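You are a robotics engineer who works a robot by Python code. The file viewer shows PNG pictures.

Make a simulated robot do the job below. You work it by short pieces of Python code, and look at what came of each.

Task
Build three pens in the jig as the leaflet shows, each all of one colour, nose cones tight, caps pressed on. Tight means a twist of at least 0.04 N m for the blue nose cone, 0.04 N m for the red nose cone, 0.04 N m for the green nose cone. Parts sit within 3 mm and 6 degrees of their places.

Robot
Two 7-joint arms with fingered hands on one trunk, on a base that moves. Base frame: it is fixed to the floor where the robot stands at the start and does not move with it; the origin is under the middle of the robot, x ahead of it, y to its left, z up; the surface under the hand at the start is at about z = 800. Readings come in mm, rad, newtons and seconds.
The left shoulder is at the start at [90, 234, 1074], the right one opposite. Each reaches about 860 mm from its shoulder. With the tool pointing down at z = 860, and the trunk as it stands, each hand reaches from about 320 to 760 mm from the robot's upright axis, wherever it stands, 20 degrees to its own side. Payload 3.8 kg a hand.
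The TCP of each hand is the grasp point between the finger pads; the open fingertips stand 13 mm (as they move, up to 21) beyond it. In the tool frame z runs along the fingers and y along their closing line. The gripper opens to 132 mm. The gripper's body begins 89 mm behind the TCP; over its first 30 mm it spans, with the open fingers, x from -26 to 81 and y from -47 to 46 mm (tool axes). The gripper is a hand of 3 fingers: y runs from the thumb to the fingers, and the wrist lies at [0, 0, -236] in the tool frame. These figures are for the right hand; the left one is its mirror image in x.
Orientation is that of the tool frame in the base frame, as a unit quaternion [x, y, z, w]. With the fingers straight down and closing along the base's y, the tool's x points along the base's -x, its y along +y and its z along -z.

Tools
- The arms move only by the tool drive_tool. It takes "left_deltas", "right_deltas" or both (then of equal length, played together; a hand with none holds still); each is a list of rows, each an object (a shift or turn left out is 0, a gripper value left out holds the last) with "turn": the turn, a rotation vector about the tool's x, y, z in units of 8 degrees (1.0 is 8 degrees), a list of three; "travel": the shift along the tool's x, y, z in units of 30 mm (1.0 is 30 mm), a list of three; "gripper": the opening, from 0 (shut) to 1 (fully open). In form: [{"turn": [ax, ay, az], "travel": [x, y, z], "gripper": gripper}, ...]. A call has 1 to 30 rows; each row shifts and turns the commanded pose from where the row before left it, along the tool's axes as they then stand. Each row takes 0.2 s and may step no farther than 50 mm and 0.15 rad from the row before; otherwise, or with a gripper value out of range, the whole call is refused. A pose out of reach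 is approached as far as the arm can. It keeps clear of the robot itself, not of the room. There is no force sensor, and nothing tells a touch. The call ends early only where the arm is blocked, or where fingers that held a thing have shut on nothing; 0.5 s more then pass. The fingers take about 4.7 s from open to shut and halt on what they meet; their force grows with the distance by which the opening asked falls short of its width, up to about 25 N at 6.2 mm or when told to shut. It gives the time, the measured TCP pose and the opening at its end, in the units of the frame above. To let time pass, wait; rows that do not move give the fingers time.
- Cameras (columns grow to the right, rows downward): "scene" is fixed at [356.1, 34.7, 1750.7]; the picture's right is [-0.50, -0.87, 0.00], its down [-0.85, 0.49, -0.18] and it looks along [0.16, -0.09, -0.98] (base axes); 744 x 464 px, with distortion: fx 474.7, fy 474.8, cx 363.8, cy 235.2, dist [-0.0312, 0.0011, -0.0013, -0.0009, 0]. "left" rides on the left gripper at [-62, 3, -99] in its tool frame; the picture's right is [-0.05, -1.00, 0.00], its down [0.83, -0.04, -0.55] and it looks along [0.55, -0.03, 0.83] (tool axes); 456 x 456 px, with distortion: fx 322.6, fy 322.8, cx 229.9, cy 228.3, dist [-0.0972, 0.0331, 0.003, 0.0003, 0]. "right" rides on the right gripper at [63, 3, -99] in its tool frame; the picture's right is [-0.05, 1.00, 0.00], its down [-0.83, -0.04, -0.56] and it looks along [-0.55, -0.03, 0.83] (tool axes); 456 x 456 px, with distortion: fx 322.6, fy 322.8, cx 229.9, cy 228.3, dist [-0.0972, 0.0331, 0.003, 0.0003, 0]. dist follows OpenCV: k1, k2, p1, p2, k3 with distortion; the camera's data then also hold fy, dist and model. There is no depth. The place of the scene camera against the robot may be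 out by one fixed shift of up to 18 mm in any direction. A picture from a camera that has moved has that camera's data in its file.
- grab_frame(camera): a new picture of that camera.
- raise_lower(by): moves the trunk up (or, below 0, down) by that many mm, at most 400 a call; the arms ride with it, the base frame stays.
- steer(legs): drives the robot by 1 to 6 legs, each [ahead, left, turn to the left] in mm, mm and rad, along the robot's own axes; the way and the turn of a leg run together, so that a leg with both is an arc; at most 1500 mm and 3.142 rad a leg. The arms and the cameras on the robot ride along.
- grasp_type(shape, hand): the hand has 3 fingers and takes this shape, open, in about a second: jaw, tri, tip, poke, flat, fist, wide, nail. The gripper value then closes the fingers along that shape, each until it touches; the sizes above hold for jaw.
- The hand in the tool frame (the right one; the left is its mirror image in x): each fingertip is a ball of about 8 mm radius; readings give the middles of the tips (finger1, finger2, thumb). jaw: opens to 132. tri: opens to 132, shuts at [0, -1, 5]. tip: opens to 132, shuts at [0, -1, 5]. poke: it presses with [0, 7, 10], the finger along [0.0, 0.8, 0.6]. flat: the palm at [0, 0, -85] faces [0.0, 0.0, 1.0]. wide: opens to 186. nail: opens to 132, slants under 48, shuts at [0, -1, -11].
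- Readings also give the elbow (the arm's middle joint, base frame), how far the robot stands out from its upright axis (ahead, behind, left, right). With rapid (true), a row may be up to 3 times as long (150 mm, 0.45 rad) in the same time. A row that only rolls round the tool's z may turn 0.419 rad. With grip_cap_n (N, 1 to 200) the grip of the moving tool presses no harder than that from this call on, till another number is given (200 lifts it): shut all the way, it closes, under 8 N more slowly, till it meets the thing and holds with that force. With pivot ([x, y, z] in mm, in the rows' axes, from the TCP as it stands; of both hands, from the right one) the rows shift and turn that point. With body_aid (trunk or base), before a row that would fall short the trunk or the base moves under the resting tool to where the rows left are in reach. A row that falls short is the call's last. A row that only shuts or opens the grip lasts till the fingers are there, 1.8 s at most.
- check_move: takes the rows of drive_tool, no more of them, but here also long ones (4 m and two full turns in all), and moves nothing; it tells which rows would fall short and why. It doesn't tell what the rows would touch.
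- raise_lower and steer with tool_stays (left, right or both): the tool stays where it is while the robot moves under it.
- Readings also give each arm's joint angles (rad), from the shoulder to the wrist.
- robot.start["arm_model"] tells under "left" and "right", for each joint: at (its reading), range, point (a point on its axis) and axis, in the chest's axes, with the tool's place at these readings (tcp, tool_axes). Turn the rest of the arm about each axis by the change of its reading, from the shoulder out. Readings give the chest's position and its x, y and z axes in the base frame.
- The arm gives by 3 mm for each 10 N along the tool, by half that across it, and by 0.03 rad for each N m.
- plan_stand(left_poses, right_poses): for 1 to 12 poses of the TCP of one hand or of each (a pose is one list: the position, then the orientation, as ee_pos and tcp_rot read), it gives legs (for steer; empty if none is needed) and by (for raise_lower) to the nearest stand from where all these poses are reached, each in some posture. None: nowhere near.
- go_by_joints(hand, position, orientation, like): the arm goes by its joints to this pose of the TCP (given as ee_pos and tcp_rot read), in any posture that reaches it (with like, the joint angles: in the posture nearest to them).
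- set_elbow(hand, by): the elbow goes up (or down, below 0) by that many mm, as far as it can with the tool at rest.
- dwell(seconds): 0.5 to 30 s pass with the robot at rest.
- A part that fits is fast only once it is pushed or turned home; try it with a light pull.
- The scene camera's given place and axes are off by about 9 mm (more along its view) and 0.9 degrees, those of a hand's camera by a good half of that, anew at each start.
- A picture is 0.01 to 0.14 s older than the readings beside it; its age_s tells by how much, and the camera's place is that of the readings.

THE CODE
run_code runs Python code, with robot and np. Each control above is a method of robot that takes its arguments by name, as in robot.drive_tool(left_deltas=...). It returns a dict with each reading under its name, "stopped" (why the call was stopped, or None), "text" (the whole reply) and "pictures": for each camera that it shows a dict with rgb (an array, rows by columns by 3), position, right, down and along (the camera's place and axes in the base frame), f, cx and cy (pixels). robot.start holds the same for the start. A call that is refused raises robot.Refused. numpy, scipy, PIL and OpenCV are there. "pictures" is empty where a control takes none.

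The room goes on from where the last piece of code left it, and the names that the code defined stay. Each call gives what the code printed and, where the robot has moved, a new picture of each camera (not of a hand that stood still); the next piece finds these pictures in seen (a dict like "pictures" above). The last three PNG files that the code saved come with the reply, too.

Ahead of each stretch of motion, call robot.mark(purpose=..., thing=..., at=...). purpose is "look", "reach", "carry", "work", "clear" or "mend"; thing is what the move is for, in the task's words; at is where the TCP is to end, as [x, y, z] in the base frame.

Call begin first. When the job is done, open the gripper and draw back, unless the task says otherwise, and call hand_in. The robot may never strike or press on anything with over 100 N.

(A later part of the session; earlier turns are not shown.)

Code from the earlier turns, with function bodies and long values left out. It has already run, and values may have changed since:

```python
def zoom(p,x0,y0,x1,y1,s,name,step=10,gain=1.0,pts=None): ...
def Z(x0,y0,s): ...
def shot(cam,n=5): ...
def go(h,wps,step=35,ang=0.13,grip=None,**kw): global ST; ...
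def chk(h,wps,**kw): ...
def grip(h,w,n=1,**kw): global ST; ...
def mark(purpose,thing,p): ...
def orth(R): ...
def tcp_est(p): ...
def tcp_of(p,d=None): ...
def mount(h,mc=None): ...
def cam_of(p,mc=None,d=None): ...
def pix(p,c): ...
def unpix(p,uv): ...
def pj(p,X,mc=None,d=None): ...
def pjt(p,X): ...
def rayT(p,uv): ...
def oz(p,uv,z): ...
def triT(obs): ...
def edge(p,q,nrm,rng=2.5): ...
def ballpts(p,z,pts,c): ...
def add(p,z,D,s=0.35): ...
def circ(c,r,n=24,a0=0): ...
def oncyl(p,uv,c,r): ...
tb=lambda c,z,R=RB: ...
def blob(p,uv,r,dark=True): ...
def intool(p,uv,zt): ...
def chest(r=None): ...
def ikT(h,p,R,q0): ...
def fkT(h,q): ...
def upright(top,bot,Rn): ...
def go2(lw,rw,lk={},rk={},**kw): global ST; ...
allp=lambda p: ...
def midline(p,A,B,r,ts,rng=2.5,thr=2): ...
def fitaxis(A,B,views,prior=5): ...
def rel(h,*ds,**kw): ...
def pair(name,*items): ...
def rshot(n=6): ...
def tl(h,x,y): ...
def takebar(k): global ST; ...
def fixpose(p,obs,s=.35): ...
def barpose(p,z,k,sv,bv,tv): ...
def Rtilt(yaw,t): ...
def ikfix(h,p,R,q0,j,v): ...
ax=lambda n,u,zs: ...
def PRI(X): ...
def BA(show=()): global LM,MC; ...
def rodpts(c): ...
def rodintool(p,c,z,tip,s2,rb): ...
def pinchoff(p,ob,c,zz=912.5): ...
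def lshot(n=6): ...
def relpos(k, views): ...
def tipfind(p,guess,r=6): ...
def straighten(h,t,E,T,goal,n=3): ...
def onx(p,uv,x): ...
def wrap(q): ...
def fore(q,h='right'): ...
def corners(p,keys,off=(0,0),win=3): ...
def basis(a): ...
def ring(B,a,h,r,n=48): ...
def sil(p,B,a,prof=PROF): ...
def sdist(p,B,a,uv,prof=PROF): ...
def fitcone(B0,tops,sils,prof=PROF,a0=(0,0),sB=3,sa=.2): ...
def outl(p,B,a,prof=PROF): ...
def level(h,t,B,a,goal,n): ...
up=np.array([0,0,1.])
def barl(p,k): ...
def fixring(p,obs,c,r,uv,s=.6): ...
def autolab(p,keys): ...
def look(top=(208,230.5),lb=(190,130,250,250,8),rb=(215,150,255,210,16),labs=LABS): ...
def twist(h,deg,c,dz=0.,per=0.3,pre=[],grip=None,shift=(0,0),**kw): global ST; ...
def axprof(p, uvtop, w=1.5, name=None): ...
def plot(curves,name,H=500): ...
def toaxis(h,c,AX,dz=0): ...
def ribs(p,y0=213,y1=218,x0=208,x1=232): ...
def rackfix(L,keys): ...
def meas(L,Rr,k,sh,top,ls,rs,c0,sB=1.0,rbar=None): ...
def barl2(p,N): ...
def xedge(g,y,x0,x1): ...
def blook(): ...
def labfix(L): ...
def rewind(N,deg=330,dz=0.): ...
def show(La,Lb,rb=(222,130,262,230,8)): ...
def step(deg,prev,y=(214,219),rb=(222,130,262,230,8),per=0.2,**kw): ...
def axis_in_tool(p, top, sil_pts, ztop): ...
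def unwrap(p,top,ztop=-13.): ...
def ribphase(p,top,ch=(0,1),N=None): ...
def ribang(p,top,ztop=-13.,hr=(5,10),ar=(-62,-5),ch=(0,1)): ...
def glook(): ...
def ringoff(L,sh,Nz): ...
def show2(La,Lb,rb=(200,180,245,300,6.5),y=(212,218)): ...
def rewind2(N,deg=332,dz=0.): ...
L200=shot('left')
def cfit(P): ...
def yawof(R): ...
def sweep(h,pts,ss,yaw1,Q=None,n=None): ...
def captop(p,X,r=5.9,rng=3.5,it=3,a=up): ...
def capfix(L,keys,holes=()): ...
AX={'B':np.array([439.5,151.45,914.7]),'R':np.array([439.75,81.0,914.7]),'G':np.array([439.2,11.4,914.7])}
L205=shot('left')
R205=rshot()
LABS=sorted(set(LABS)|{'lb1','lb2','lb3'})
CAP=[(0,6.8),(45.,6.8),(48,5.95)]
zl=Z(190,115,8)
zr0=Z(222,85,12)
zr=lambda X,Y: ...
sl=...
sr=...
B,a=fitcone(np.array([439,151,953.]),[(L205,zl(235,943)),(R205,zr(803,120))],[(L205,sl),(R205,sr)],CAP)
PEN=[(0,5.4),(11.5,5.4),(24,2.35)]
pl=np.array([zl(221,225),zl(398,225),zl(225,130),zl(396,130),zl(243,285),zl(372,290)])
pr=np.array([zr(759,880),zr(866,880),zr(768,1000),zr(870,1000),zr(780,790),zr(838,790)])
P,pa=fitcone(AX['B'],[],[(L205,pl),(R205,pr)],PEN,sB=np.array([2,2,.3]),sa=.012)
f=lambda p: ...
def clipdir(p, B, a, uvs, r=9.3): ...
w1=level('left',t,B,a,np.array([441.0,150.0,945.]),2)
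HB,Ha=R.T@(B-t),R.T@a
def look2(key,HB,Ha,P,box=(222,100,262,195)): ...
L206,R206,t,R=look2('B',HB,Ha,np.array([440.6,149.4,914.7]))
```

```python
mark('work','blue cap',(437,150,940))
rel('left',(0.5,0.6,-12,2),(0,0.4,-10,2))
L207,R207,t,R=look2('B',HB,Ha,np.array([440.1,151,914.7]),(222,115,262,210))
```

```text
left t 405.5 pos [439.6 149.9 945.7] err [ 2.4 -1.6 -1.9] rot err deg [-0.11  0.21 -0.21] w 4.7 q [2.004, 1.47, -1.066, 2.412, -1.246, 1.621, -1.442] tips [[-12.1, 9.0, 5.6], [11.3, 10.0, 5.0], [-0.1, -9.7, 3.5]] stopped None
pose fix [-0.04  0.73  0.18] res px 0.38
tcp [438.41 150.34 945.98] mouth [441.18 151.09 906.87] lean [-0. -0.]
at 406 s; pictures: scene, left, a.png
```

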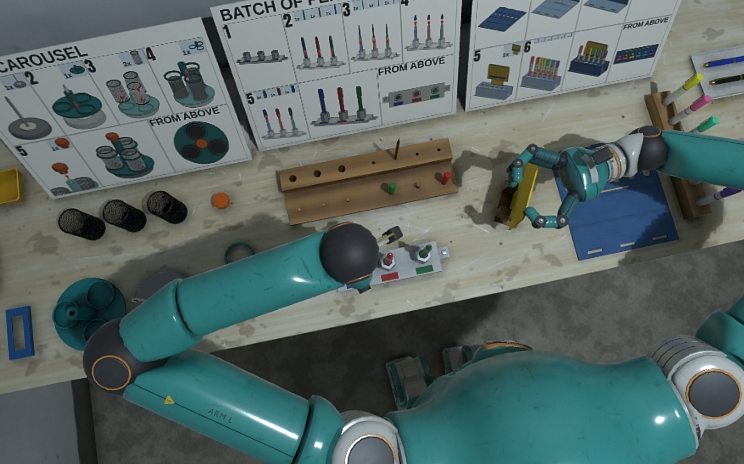

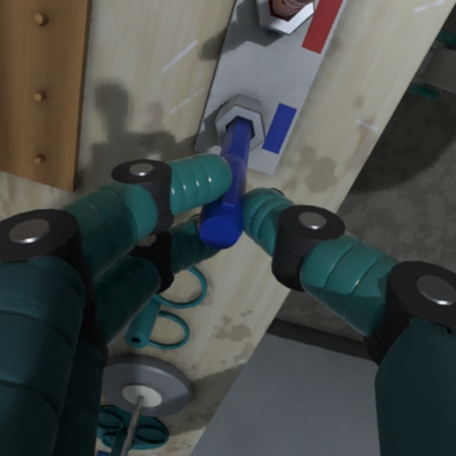

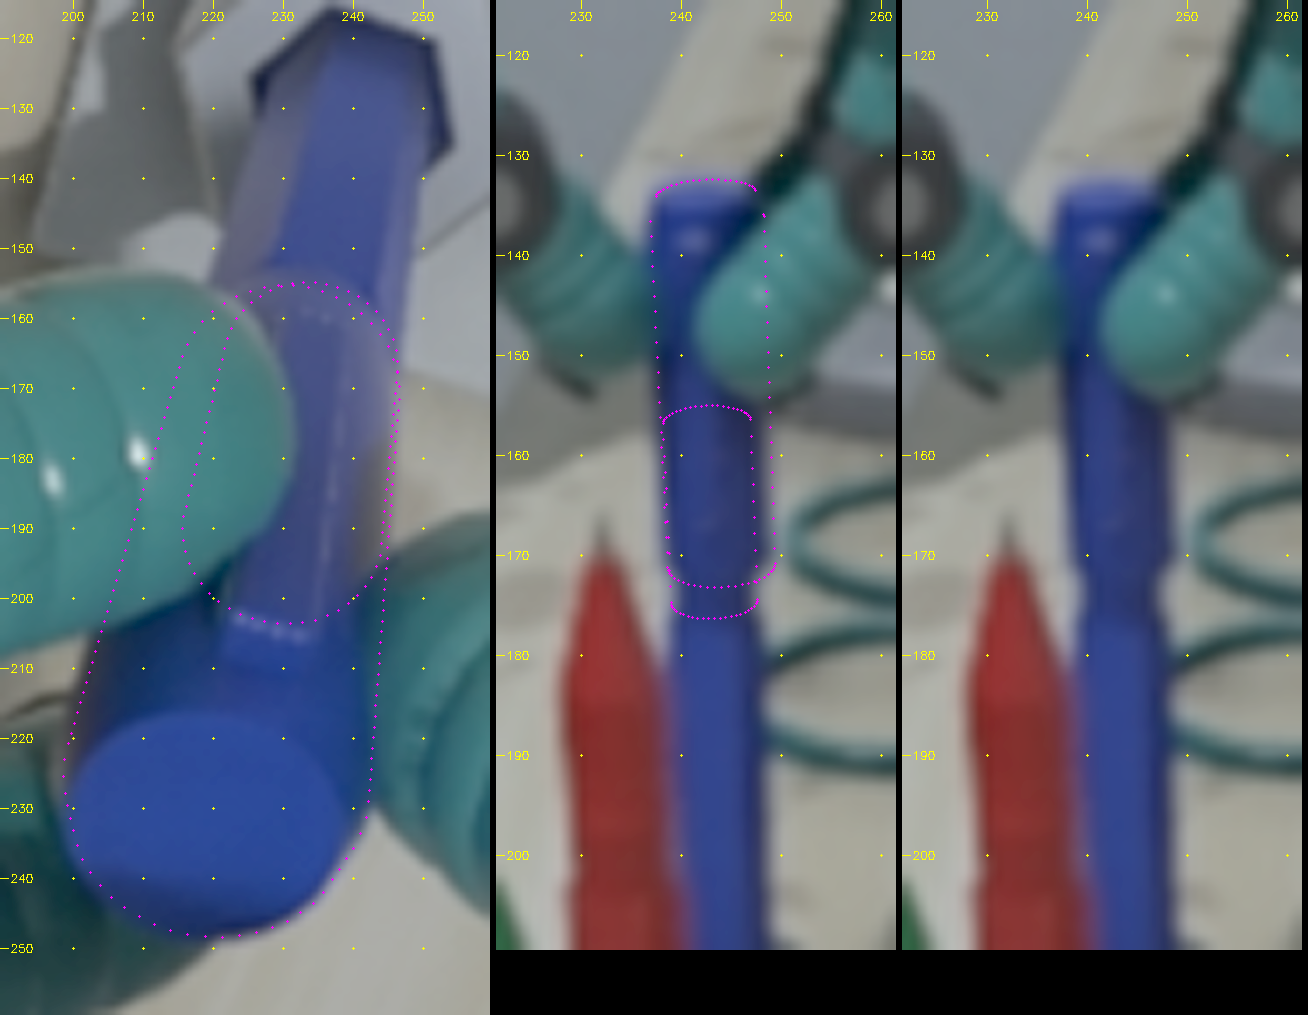

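```python
rel('left',(-0.6,0,-5,2),(0,0,-4.5,2))
L208,R208,t,R=look2('B',HB,Ha,np.array([440.1,151,914.7]),(222,115,262,210))
```

```text
left t 406.7 pos [438.2 150.5 938. ] err [ 1.6 -1.1 -0.1] rot err deg [-0.28 -0.1   0.03] w 4.9 q [1.988, 1.468, -1.072, 2.423, -1.267, 1.609, -1.435] tips [[-12.0, 7.4, 5.0], [11.3, 10.0, 5.0], [-0.1, -9.7, 3.5]] stopped None
pose fix [-0.33 -0.67 -0.02] res px 0.26
tcp [437.41 149.16 938.78] mouth [440.34 149.82 899.68] lean [-0.3  0.1]
at 407 s; pictures: scene, right, left, a.png
```

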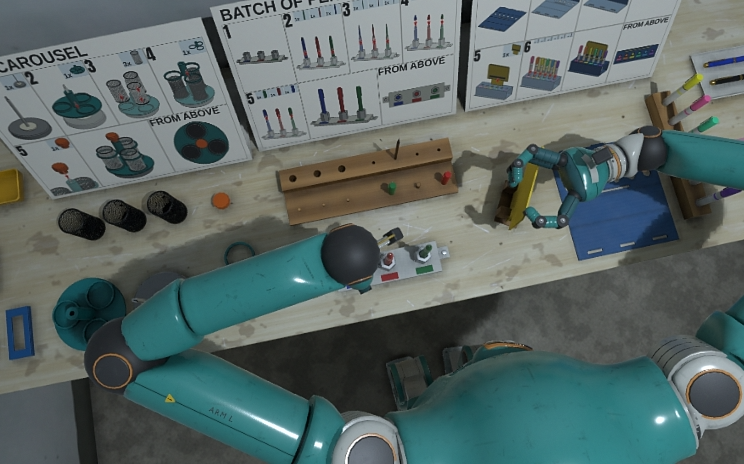

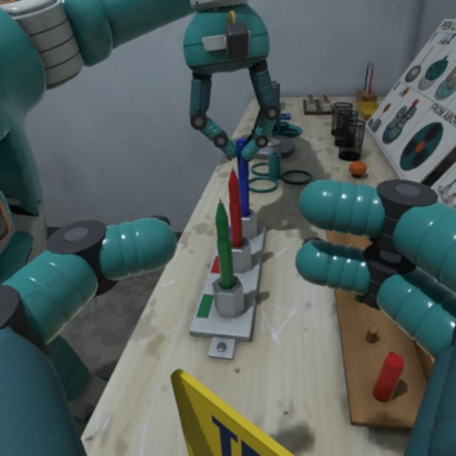

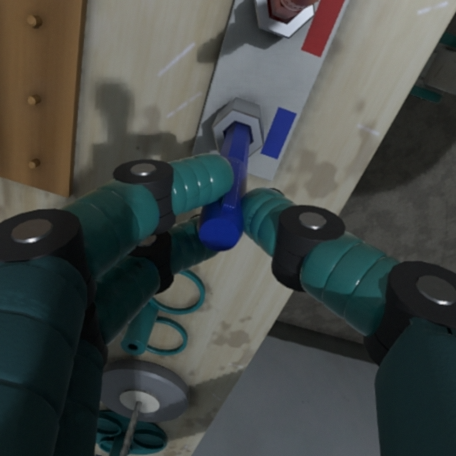

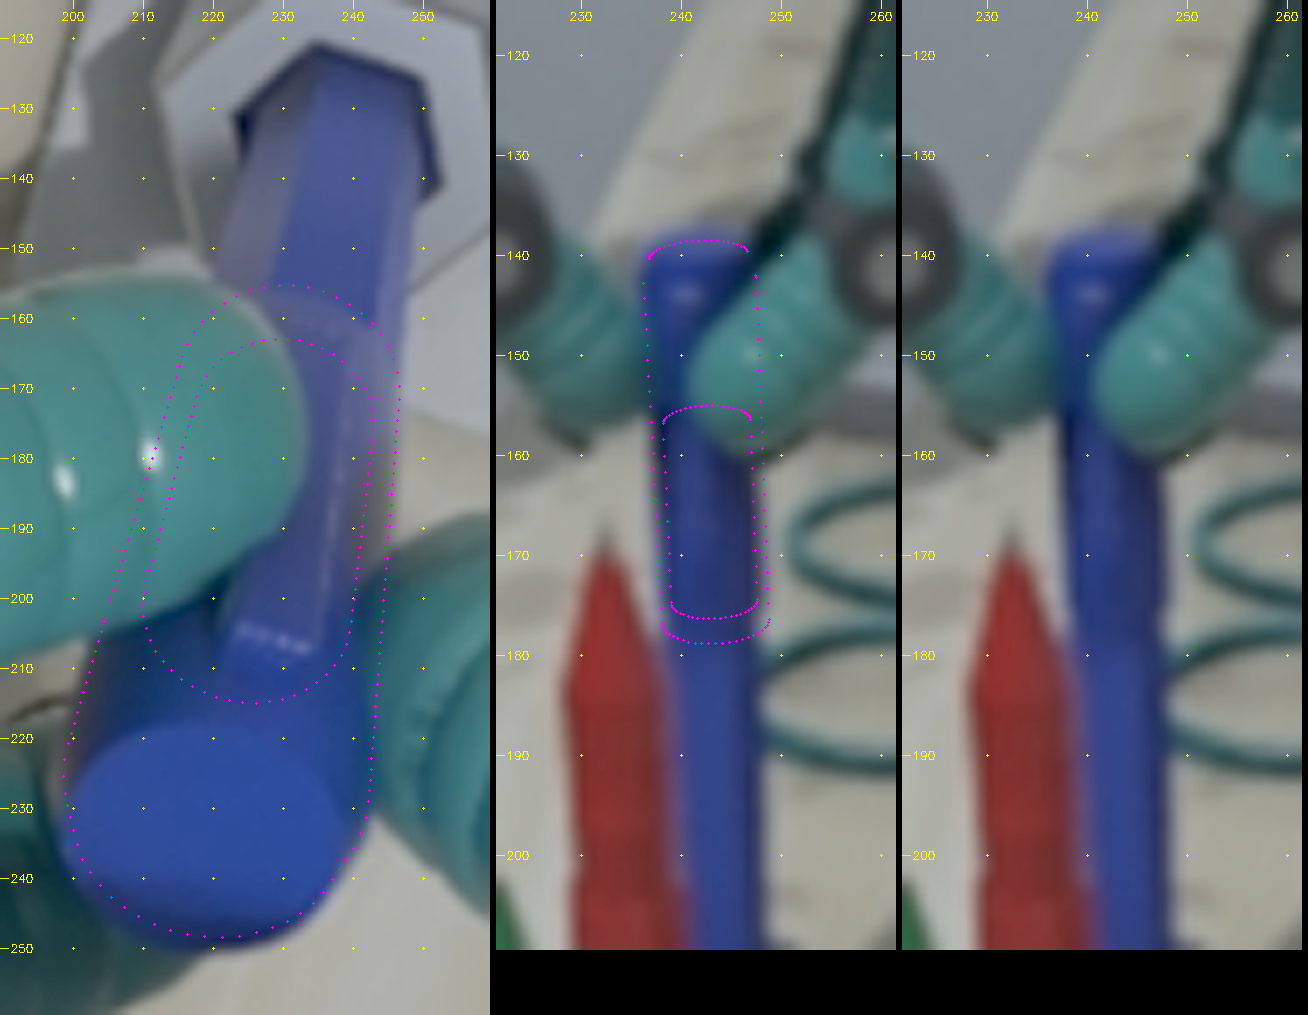

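```python
rel('left',(0,0.4,-4.5,3))
L209,R209,t,R=look2('B',HB,Ha,np.array([440.1,151,914.7]),(222,115,262,210))
pair('b.png',(R207,225,125,260,200,11),(R208,225,125,260,200,11),(R209,225,125,260,200,11))
```

```text
left t 407.4 pos [438.3 149.6 936.2] err [ 1.7 -2.4  2.6] rot err deg [-0.33 -0.2  -0.05] w 5.2 q [1.981, 1.466, -1.073, 2.426, -1.278, 1.604, -1.431] tips [[-12.0, 7.4, 5.0], [11.3, 10.0, 5.0], [-0.1, -9.7, 3.5]] stopped None
pose fix [ 0.27 -0.74  0.04] res px 0.34
tcp [437.61 149.03 936.19] mouth [440.64 149.66 897.1 ] lean [-0.4  0.2]
at 407 s; pictures: scene, a.png, b.png
```

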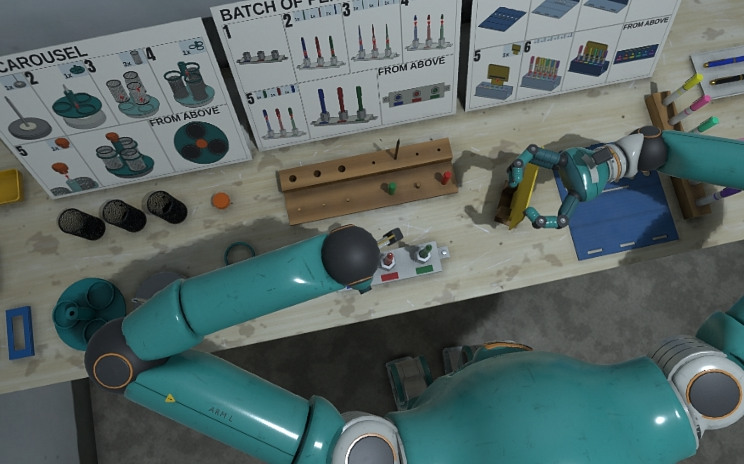

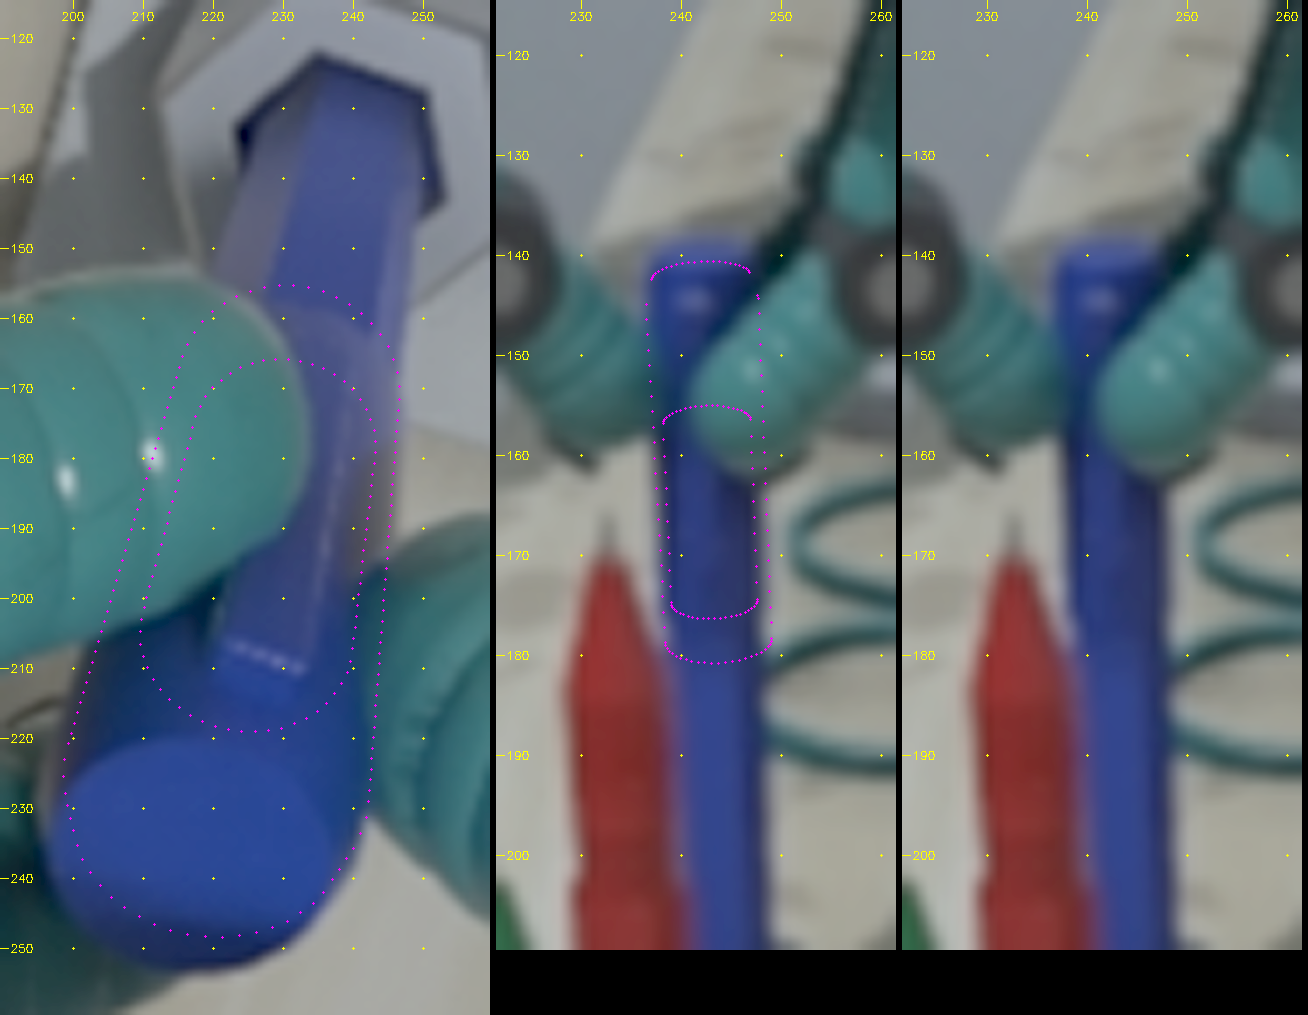

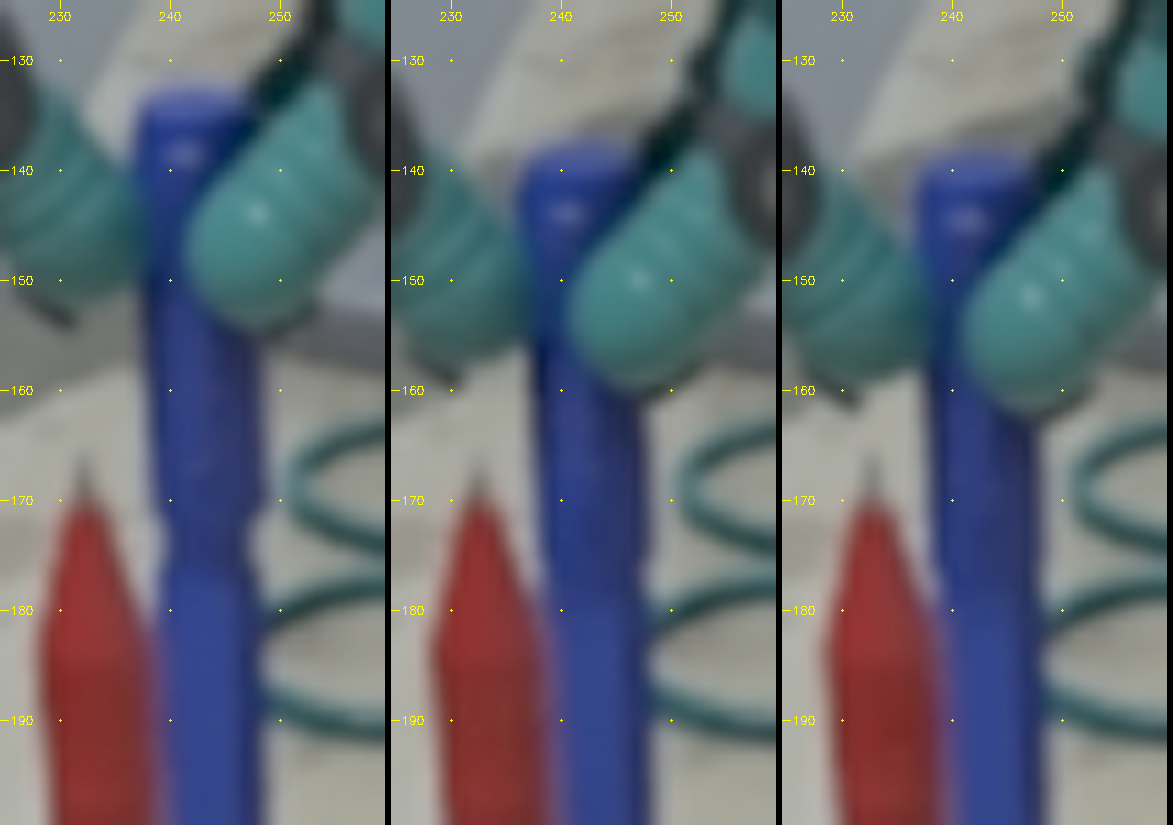

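```python
rel('left',(0,0.3,-4.5,3))
L210,R210,t,R=look2('B',HB,Ha,np.array([440.1,151,914.7]),(222,115,262,210))
pair('b.png',(R208,225,125,260,200,11),(R209,225,125,260,200,11),(R210,225,125,260,200,11))
```

```text
left t 408.3 pos [438.  149.5 930.7] err [ 1.4 -2.8  1.6] rot err deg [-0.33 -0.2  -0.05] w 5.3 q [1.965, 1.468, -1.079, 2.431, -1.295, 1.593, -1.433] tips [[-12.0, 7.4, 5.0], [12.5, 9.7, 2.9], [-0.1, -9.7, 3.5]] stopped None
pose fix [0.27 0.12 0.26] res px 0.37
tcp [438.06 149.97 930.48] mouth [441.04 150.64 891.39] lean [-0.3  0.1]
at 408 s; pictures: scene, left, a.png, b.png
```

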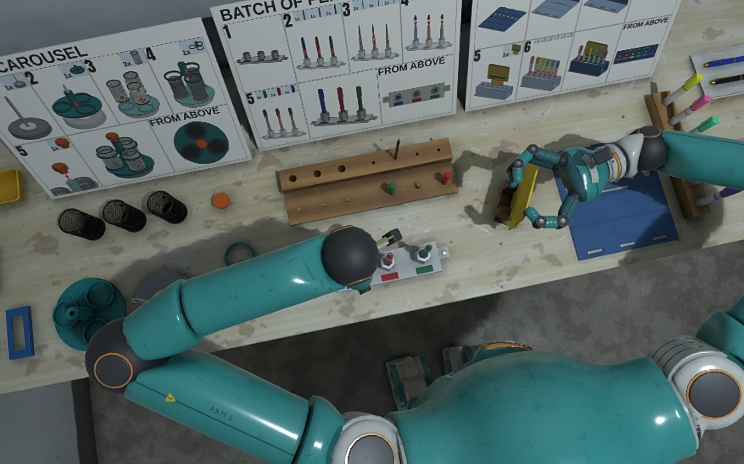

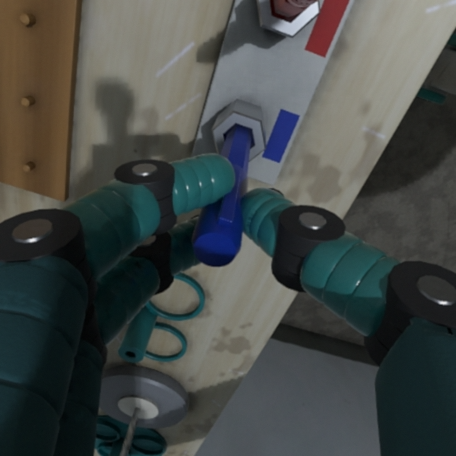

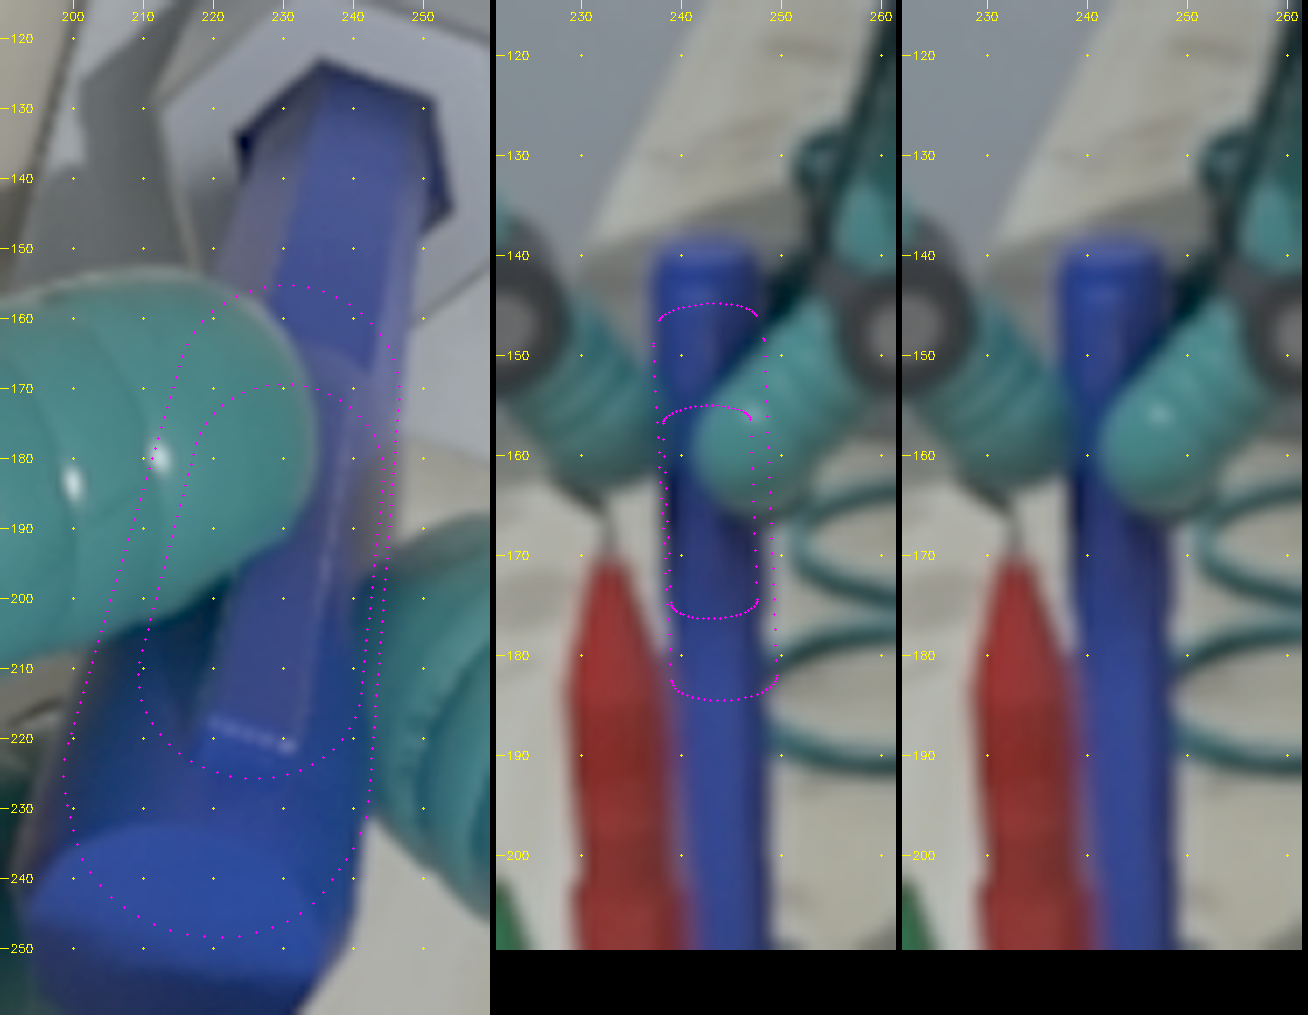

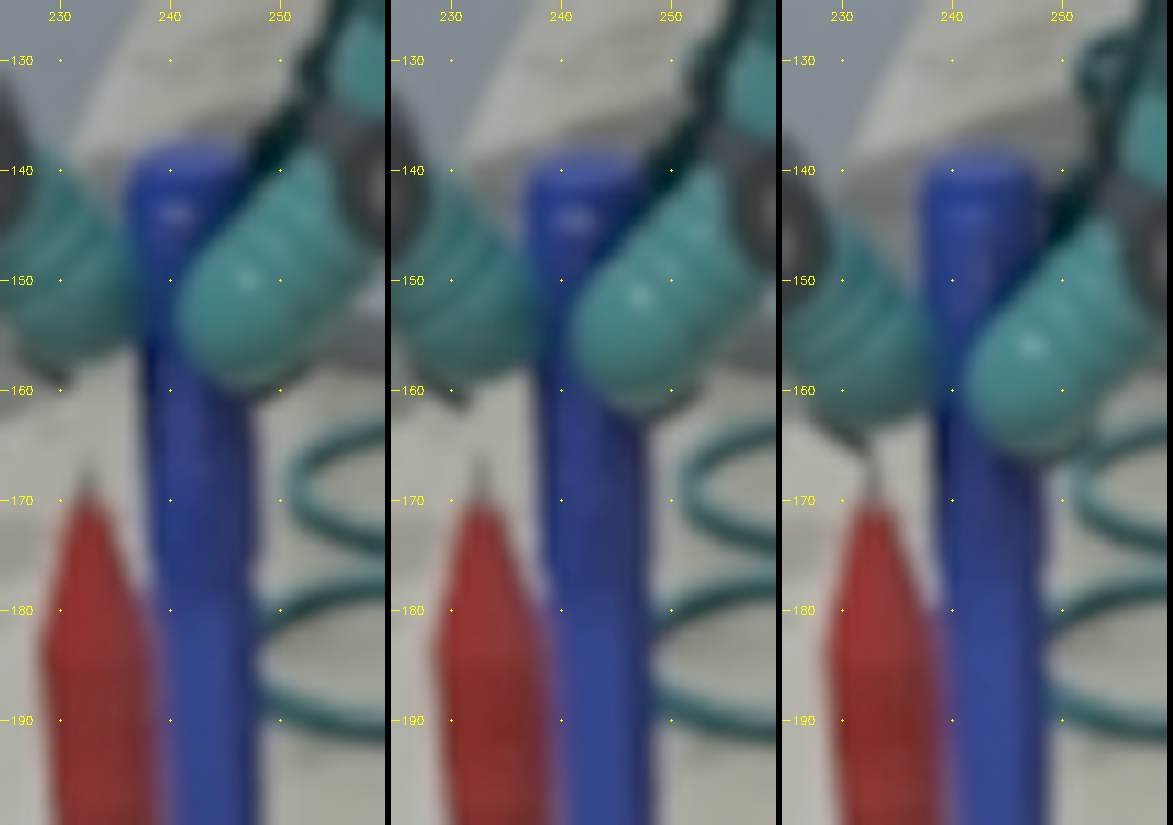

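```python
rel('left',(-0.5,0,10,3))
t0,R0_=tcp_of(L210);HB2=R0_.T@(np.array([441.04,150.64,900.1])-t0)
L211,R211,t,R=look2('B',HB2,Ha,np.array([440.1,151,914.7]),(222,115,262,210))
pair('b.png',(R207,225,125,260,200,10),(R211,225,125,260,200,10),(L207,205,110,265,200,7),(L211,205,110,265,200,7))
```

```text
left t 409.3 pos [436.2 149.2 938. ] err [ 0.1 -3.1 -1.1] rot err deg [-0.23  0.01 -0.05] w 5.1 q [1.979, 1.468, -1.066, 2.428, -1.269, 1.609, -1.431] tips [[-12.0, 7.4, 5.0], [12.7, 9.5, 4.8], [-0.1, -9.7, 3.5]] stopped None
pose fix [ 0.56 -0.39 -0.59] res px 0.52
tcp [436.62 149.84 937.  ] mouth [439.51 150.54 906.61] lean [-0.2  0. ]
at 409 s; pictures: scene, left, a.png, b.png
```

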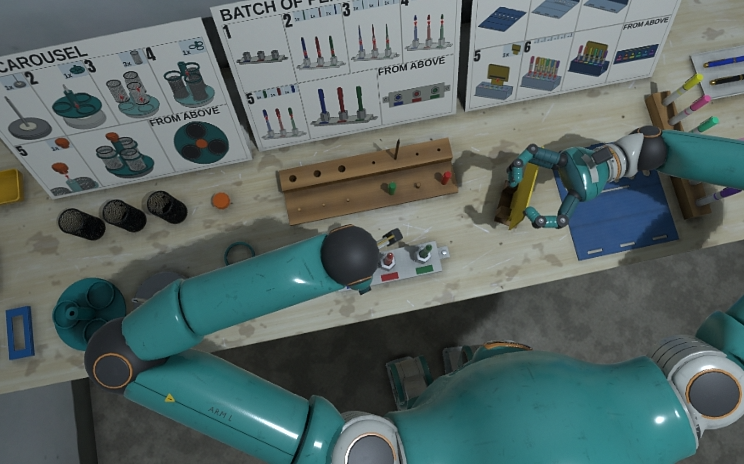

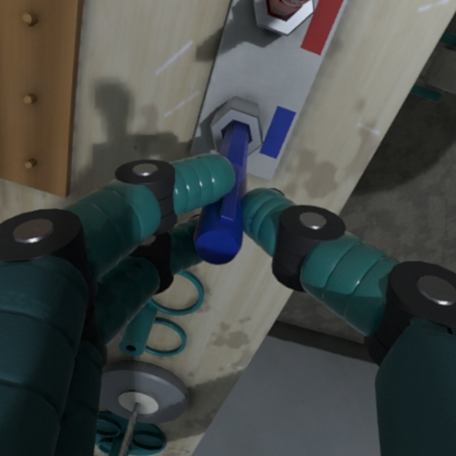

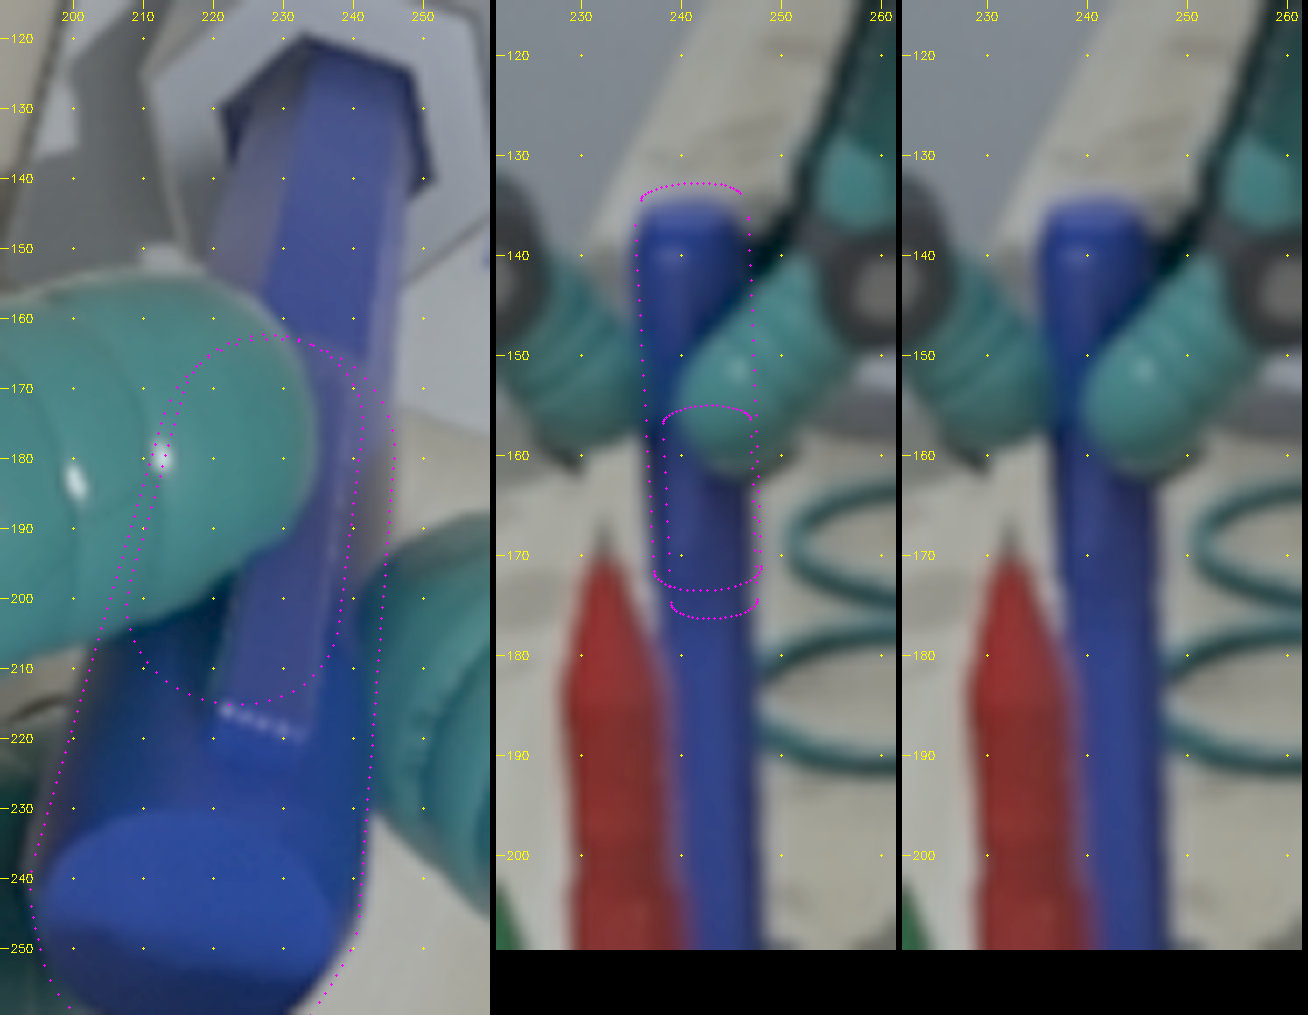

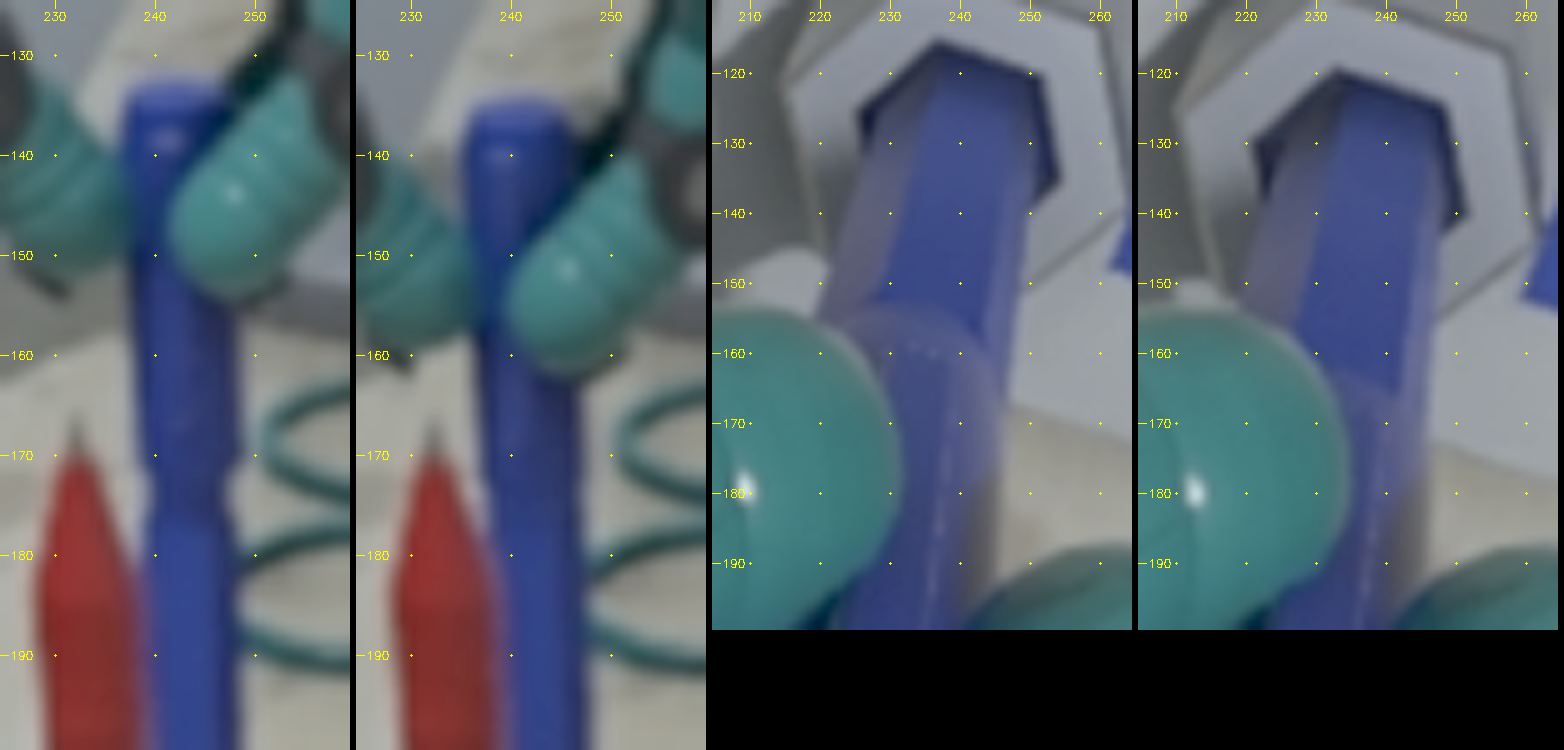

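```python
rel('left',(0.8,0.3,5,2))
L212=shot('left');R212=rshot(10);t,R=labfix(L212);print(t)
pair('b.png',(R207,225,120,260,200,10),(R211,225,120,260,200,10),(R212,225,120,260,200,10))
```

```text
left t 409.9 pos [438.1 150.1 942. ] err [ 1.2 -2.5 -2.1] rot err deg [-0.23  0.01 -0.05] w 5.0 q [1.988, 1.468, -1.059, 2.419, -1.257, 1.618, -1.436] tips [[-12.0, 7.4, 5.0], [12.7, 9.5, 4.8], [-0.1, -9.7, 3.5]] stopped None
pose fix [ 0.03 -0.18 -0.32] res px 0.41
[437.82417452 150.01550986 941.81285832]
at 410 s; pictures: scene, right, left, b.png
```

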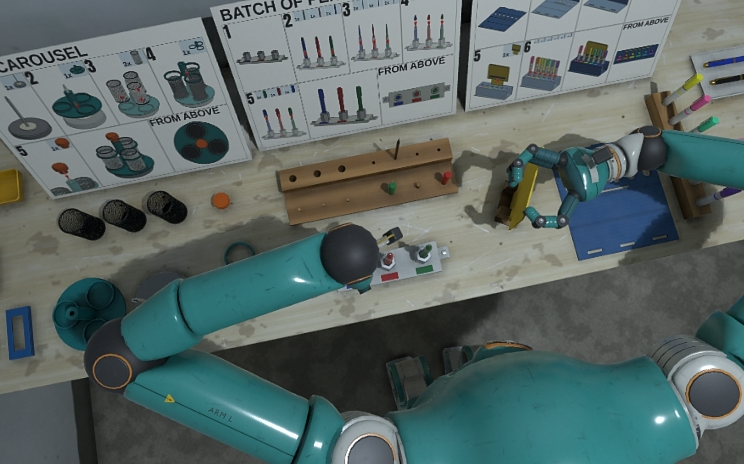

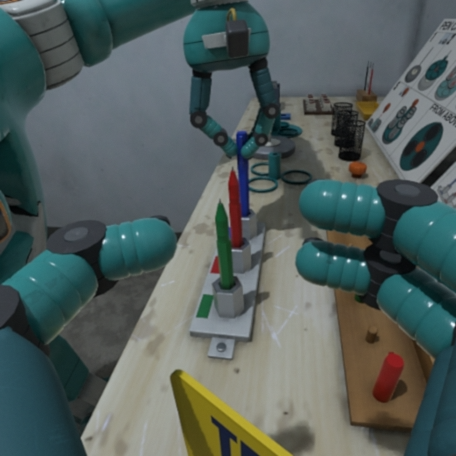

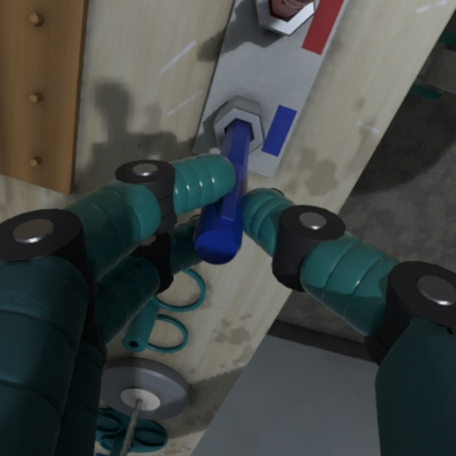

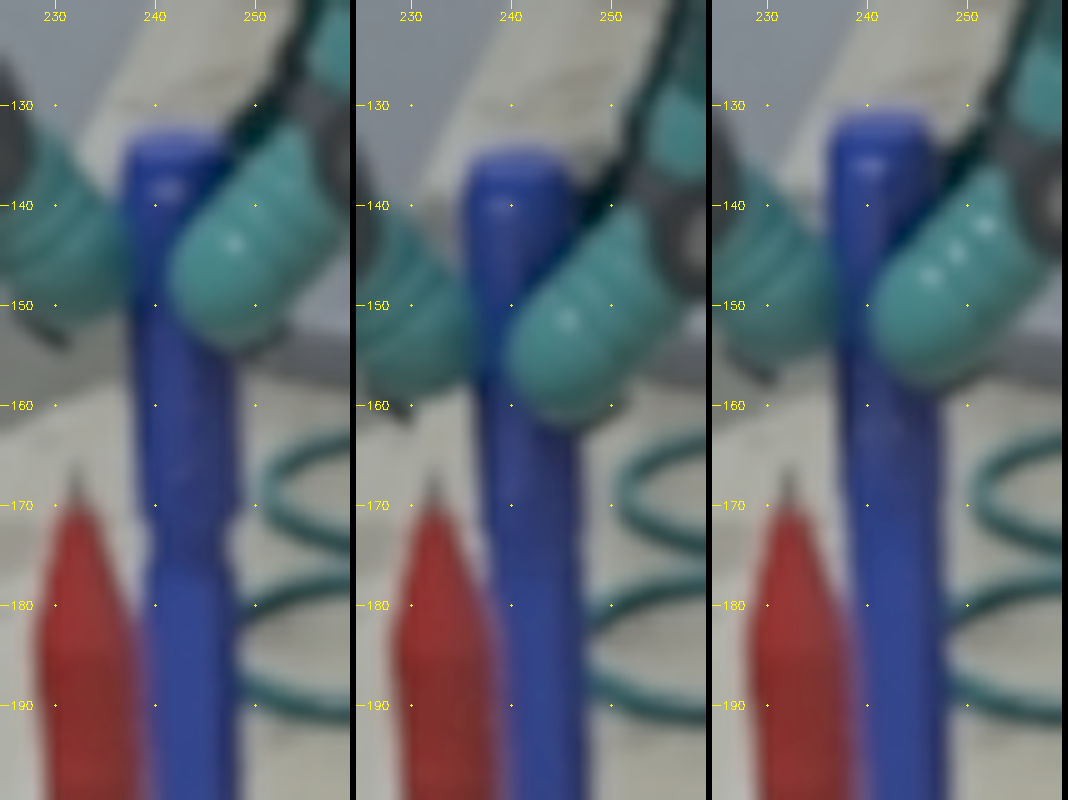

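```python
rel('left',(-0.3,0,-12,3))
L213=shot('left');R213=rshot()
mark('clear','blue cap',(437,151,975))
grip('left',20,1)
L214=shot('left');R214=rshot(10);t,R=labfix(L214);print(t)
f=lambda p:np.vstack([outl(p,np.array([440.1,151.2,902]),up,CAP)])
pair('b.png',(R210,225,120,260,200,10),(R213,225,120,260,200,10),(R214,225,120,260,200,10,{'gain':1.5,'pts':f(R214)}),(L214,185,115,260,275,5,{'gain':1.5,'pts':f(L214)}))
labfix(L200)
N=np.array([439.2,11.4,914.7])
zoom(L200,195,150,255,270,8,'a.png',gain=1.5,pts=np.vstack([pj(L200,ring(N,up,h,r)) for h,r in((0,5.4),(-12,5.5),(-14,6.5),(24,2.35),(29.3,.1))]))
```

```text
left t 410.8 pos [437.1 149.8 931. ] err [ 0.5 -2.7 -1.1] rot err deg [-0.23  0.01 -0.05] w 4.9 q [1.962, 1.464, -1.068, 2.433, -1.288, 1.6, -1.429] tips [[-12.0, 7.4, 5.0], [12.7, 9.5, 4.8], [-0.1, -9.7, 3.5]] stopped None
left t 412.1 pos [436.9 150.7 930.6] err [ 0.3 -1.8 -1.5] rot err deg [-0.07  0.05 -0.13] w 20.7 q [1.96, 1.464, -1.07, 2.435, -1.29, 1.6, -1.428] tips [[-12.2, 19.0, 4.5], [11.9, 18.1, 5.4], [0.2, -19.0, 3.9]] stopped None
pose fix [ 0.42 -0.57  0.1 ] res px 0.4
[436.94277293 149.68547007 930.72374193]
pose fix [-0.07  0.23  0.04] res px 0.03
at 412 s; pictures: scene, left, b.png, a.png
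```

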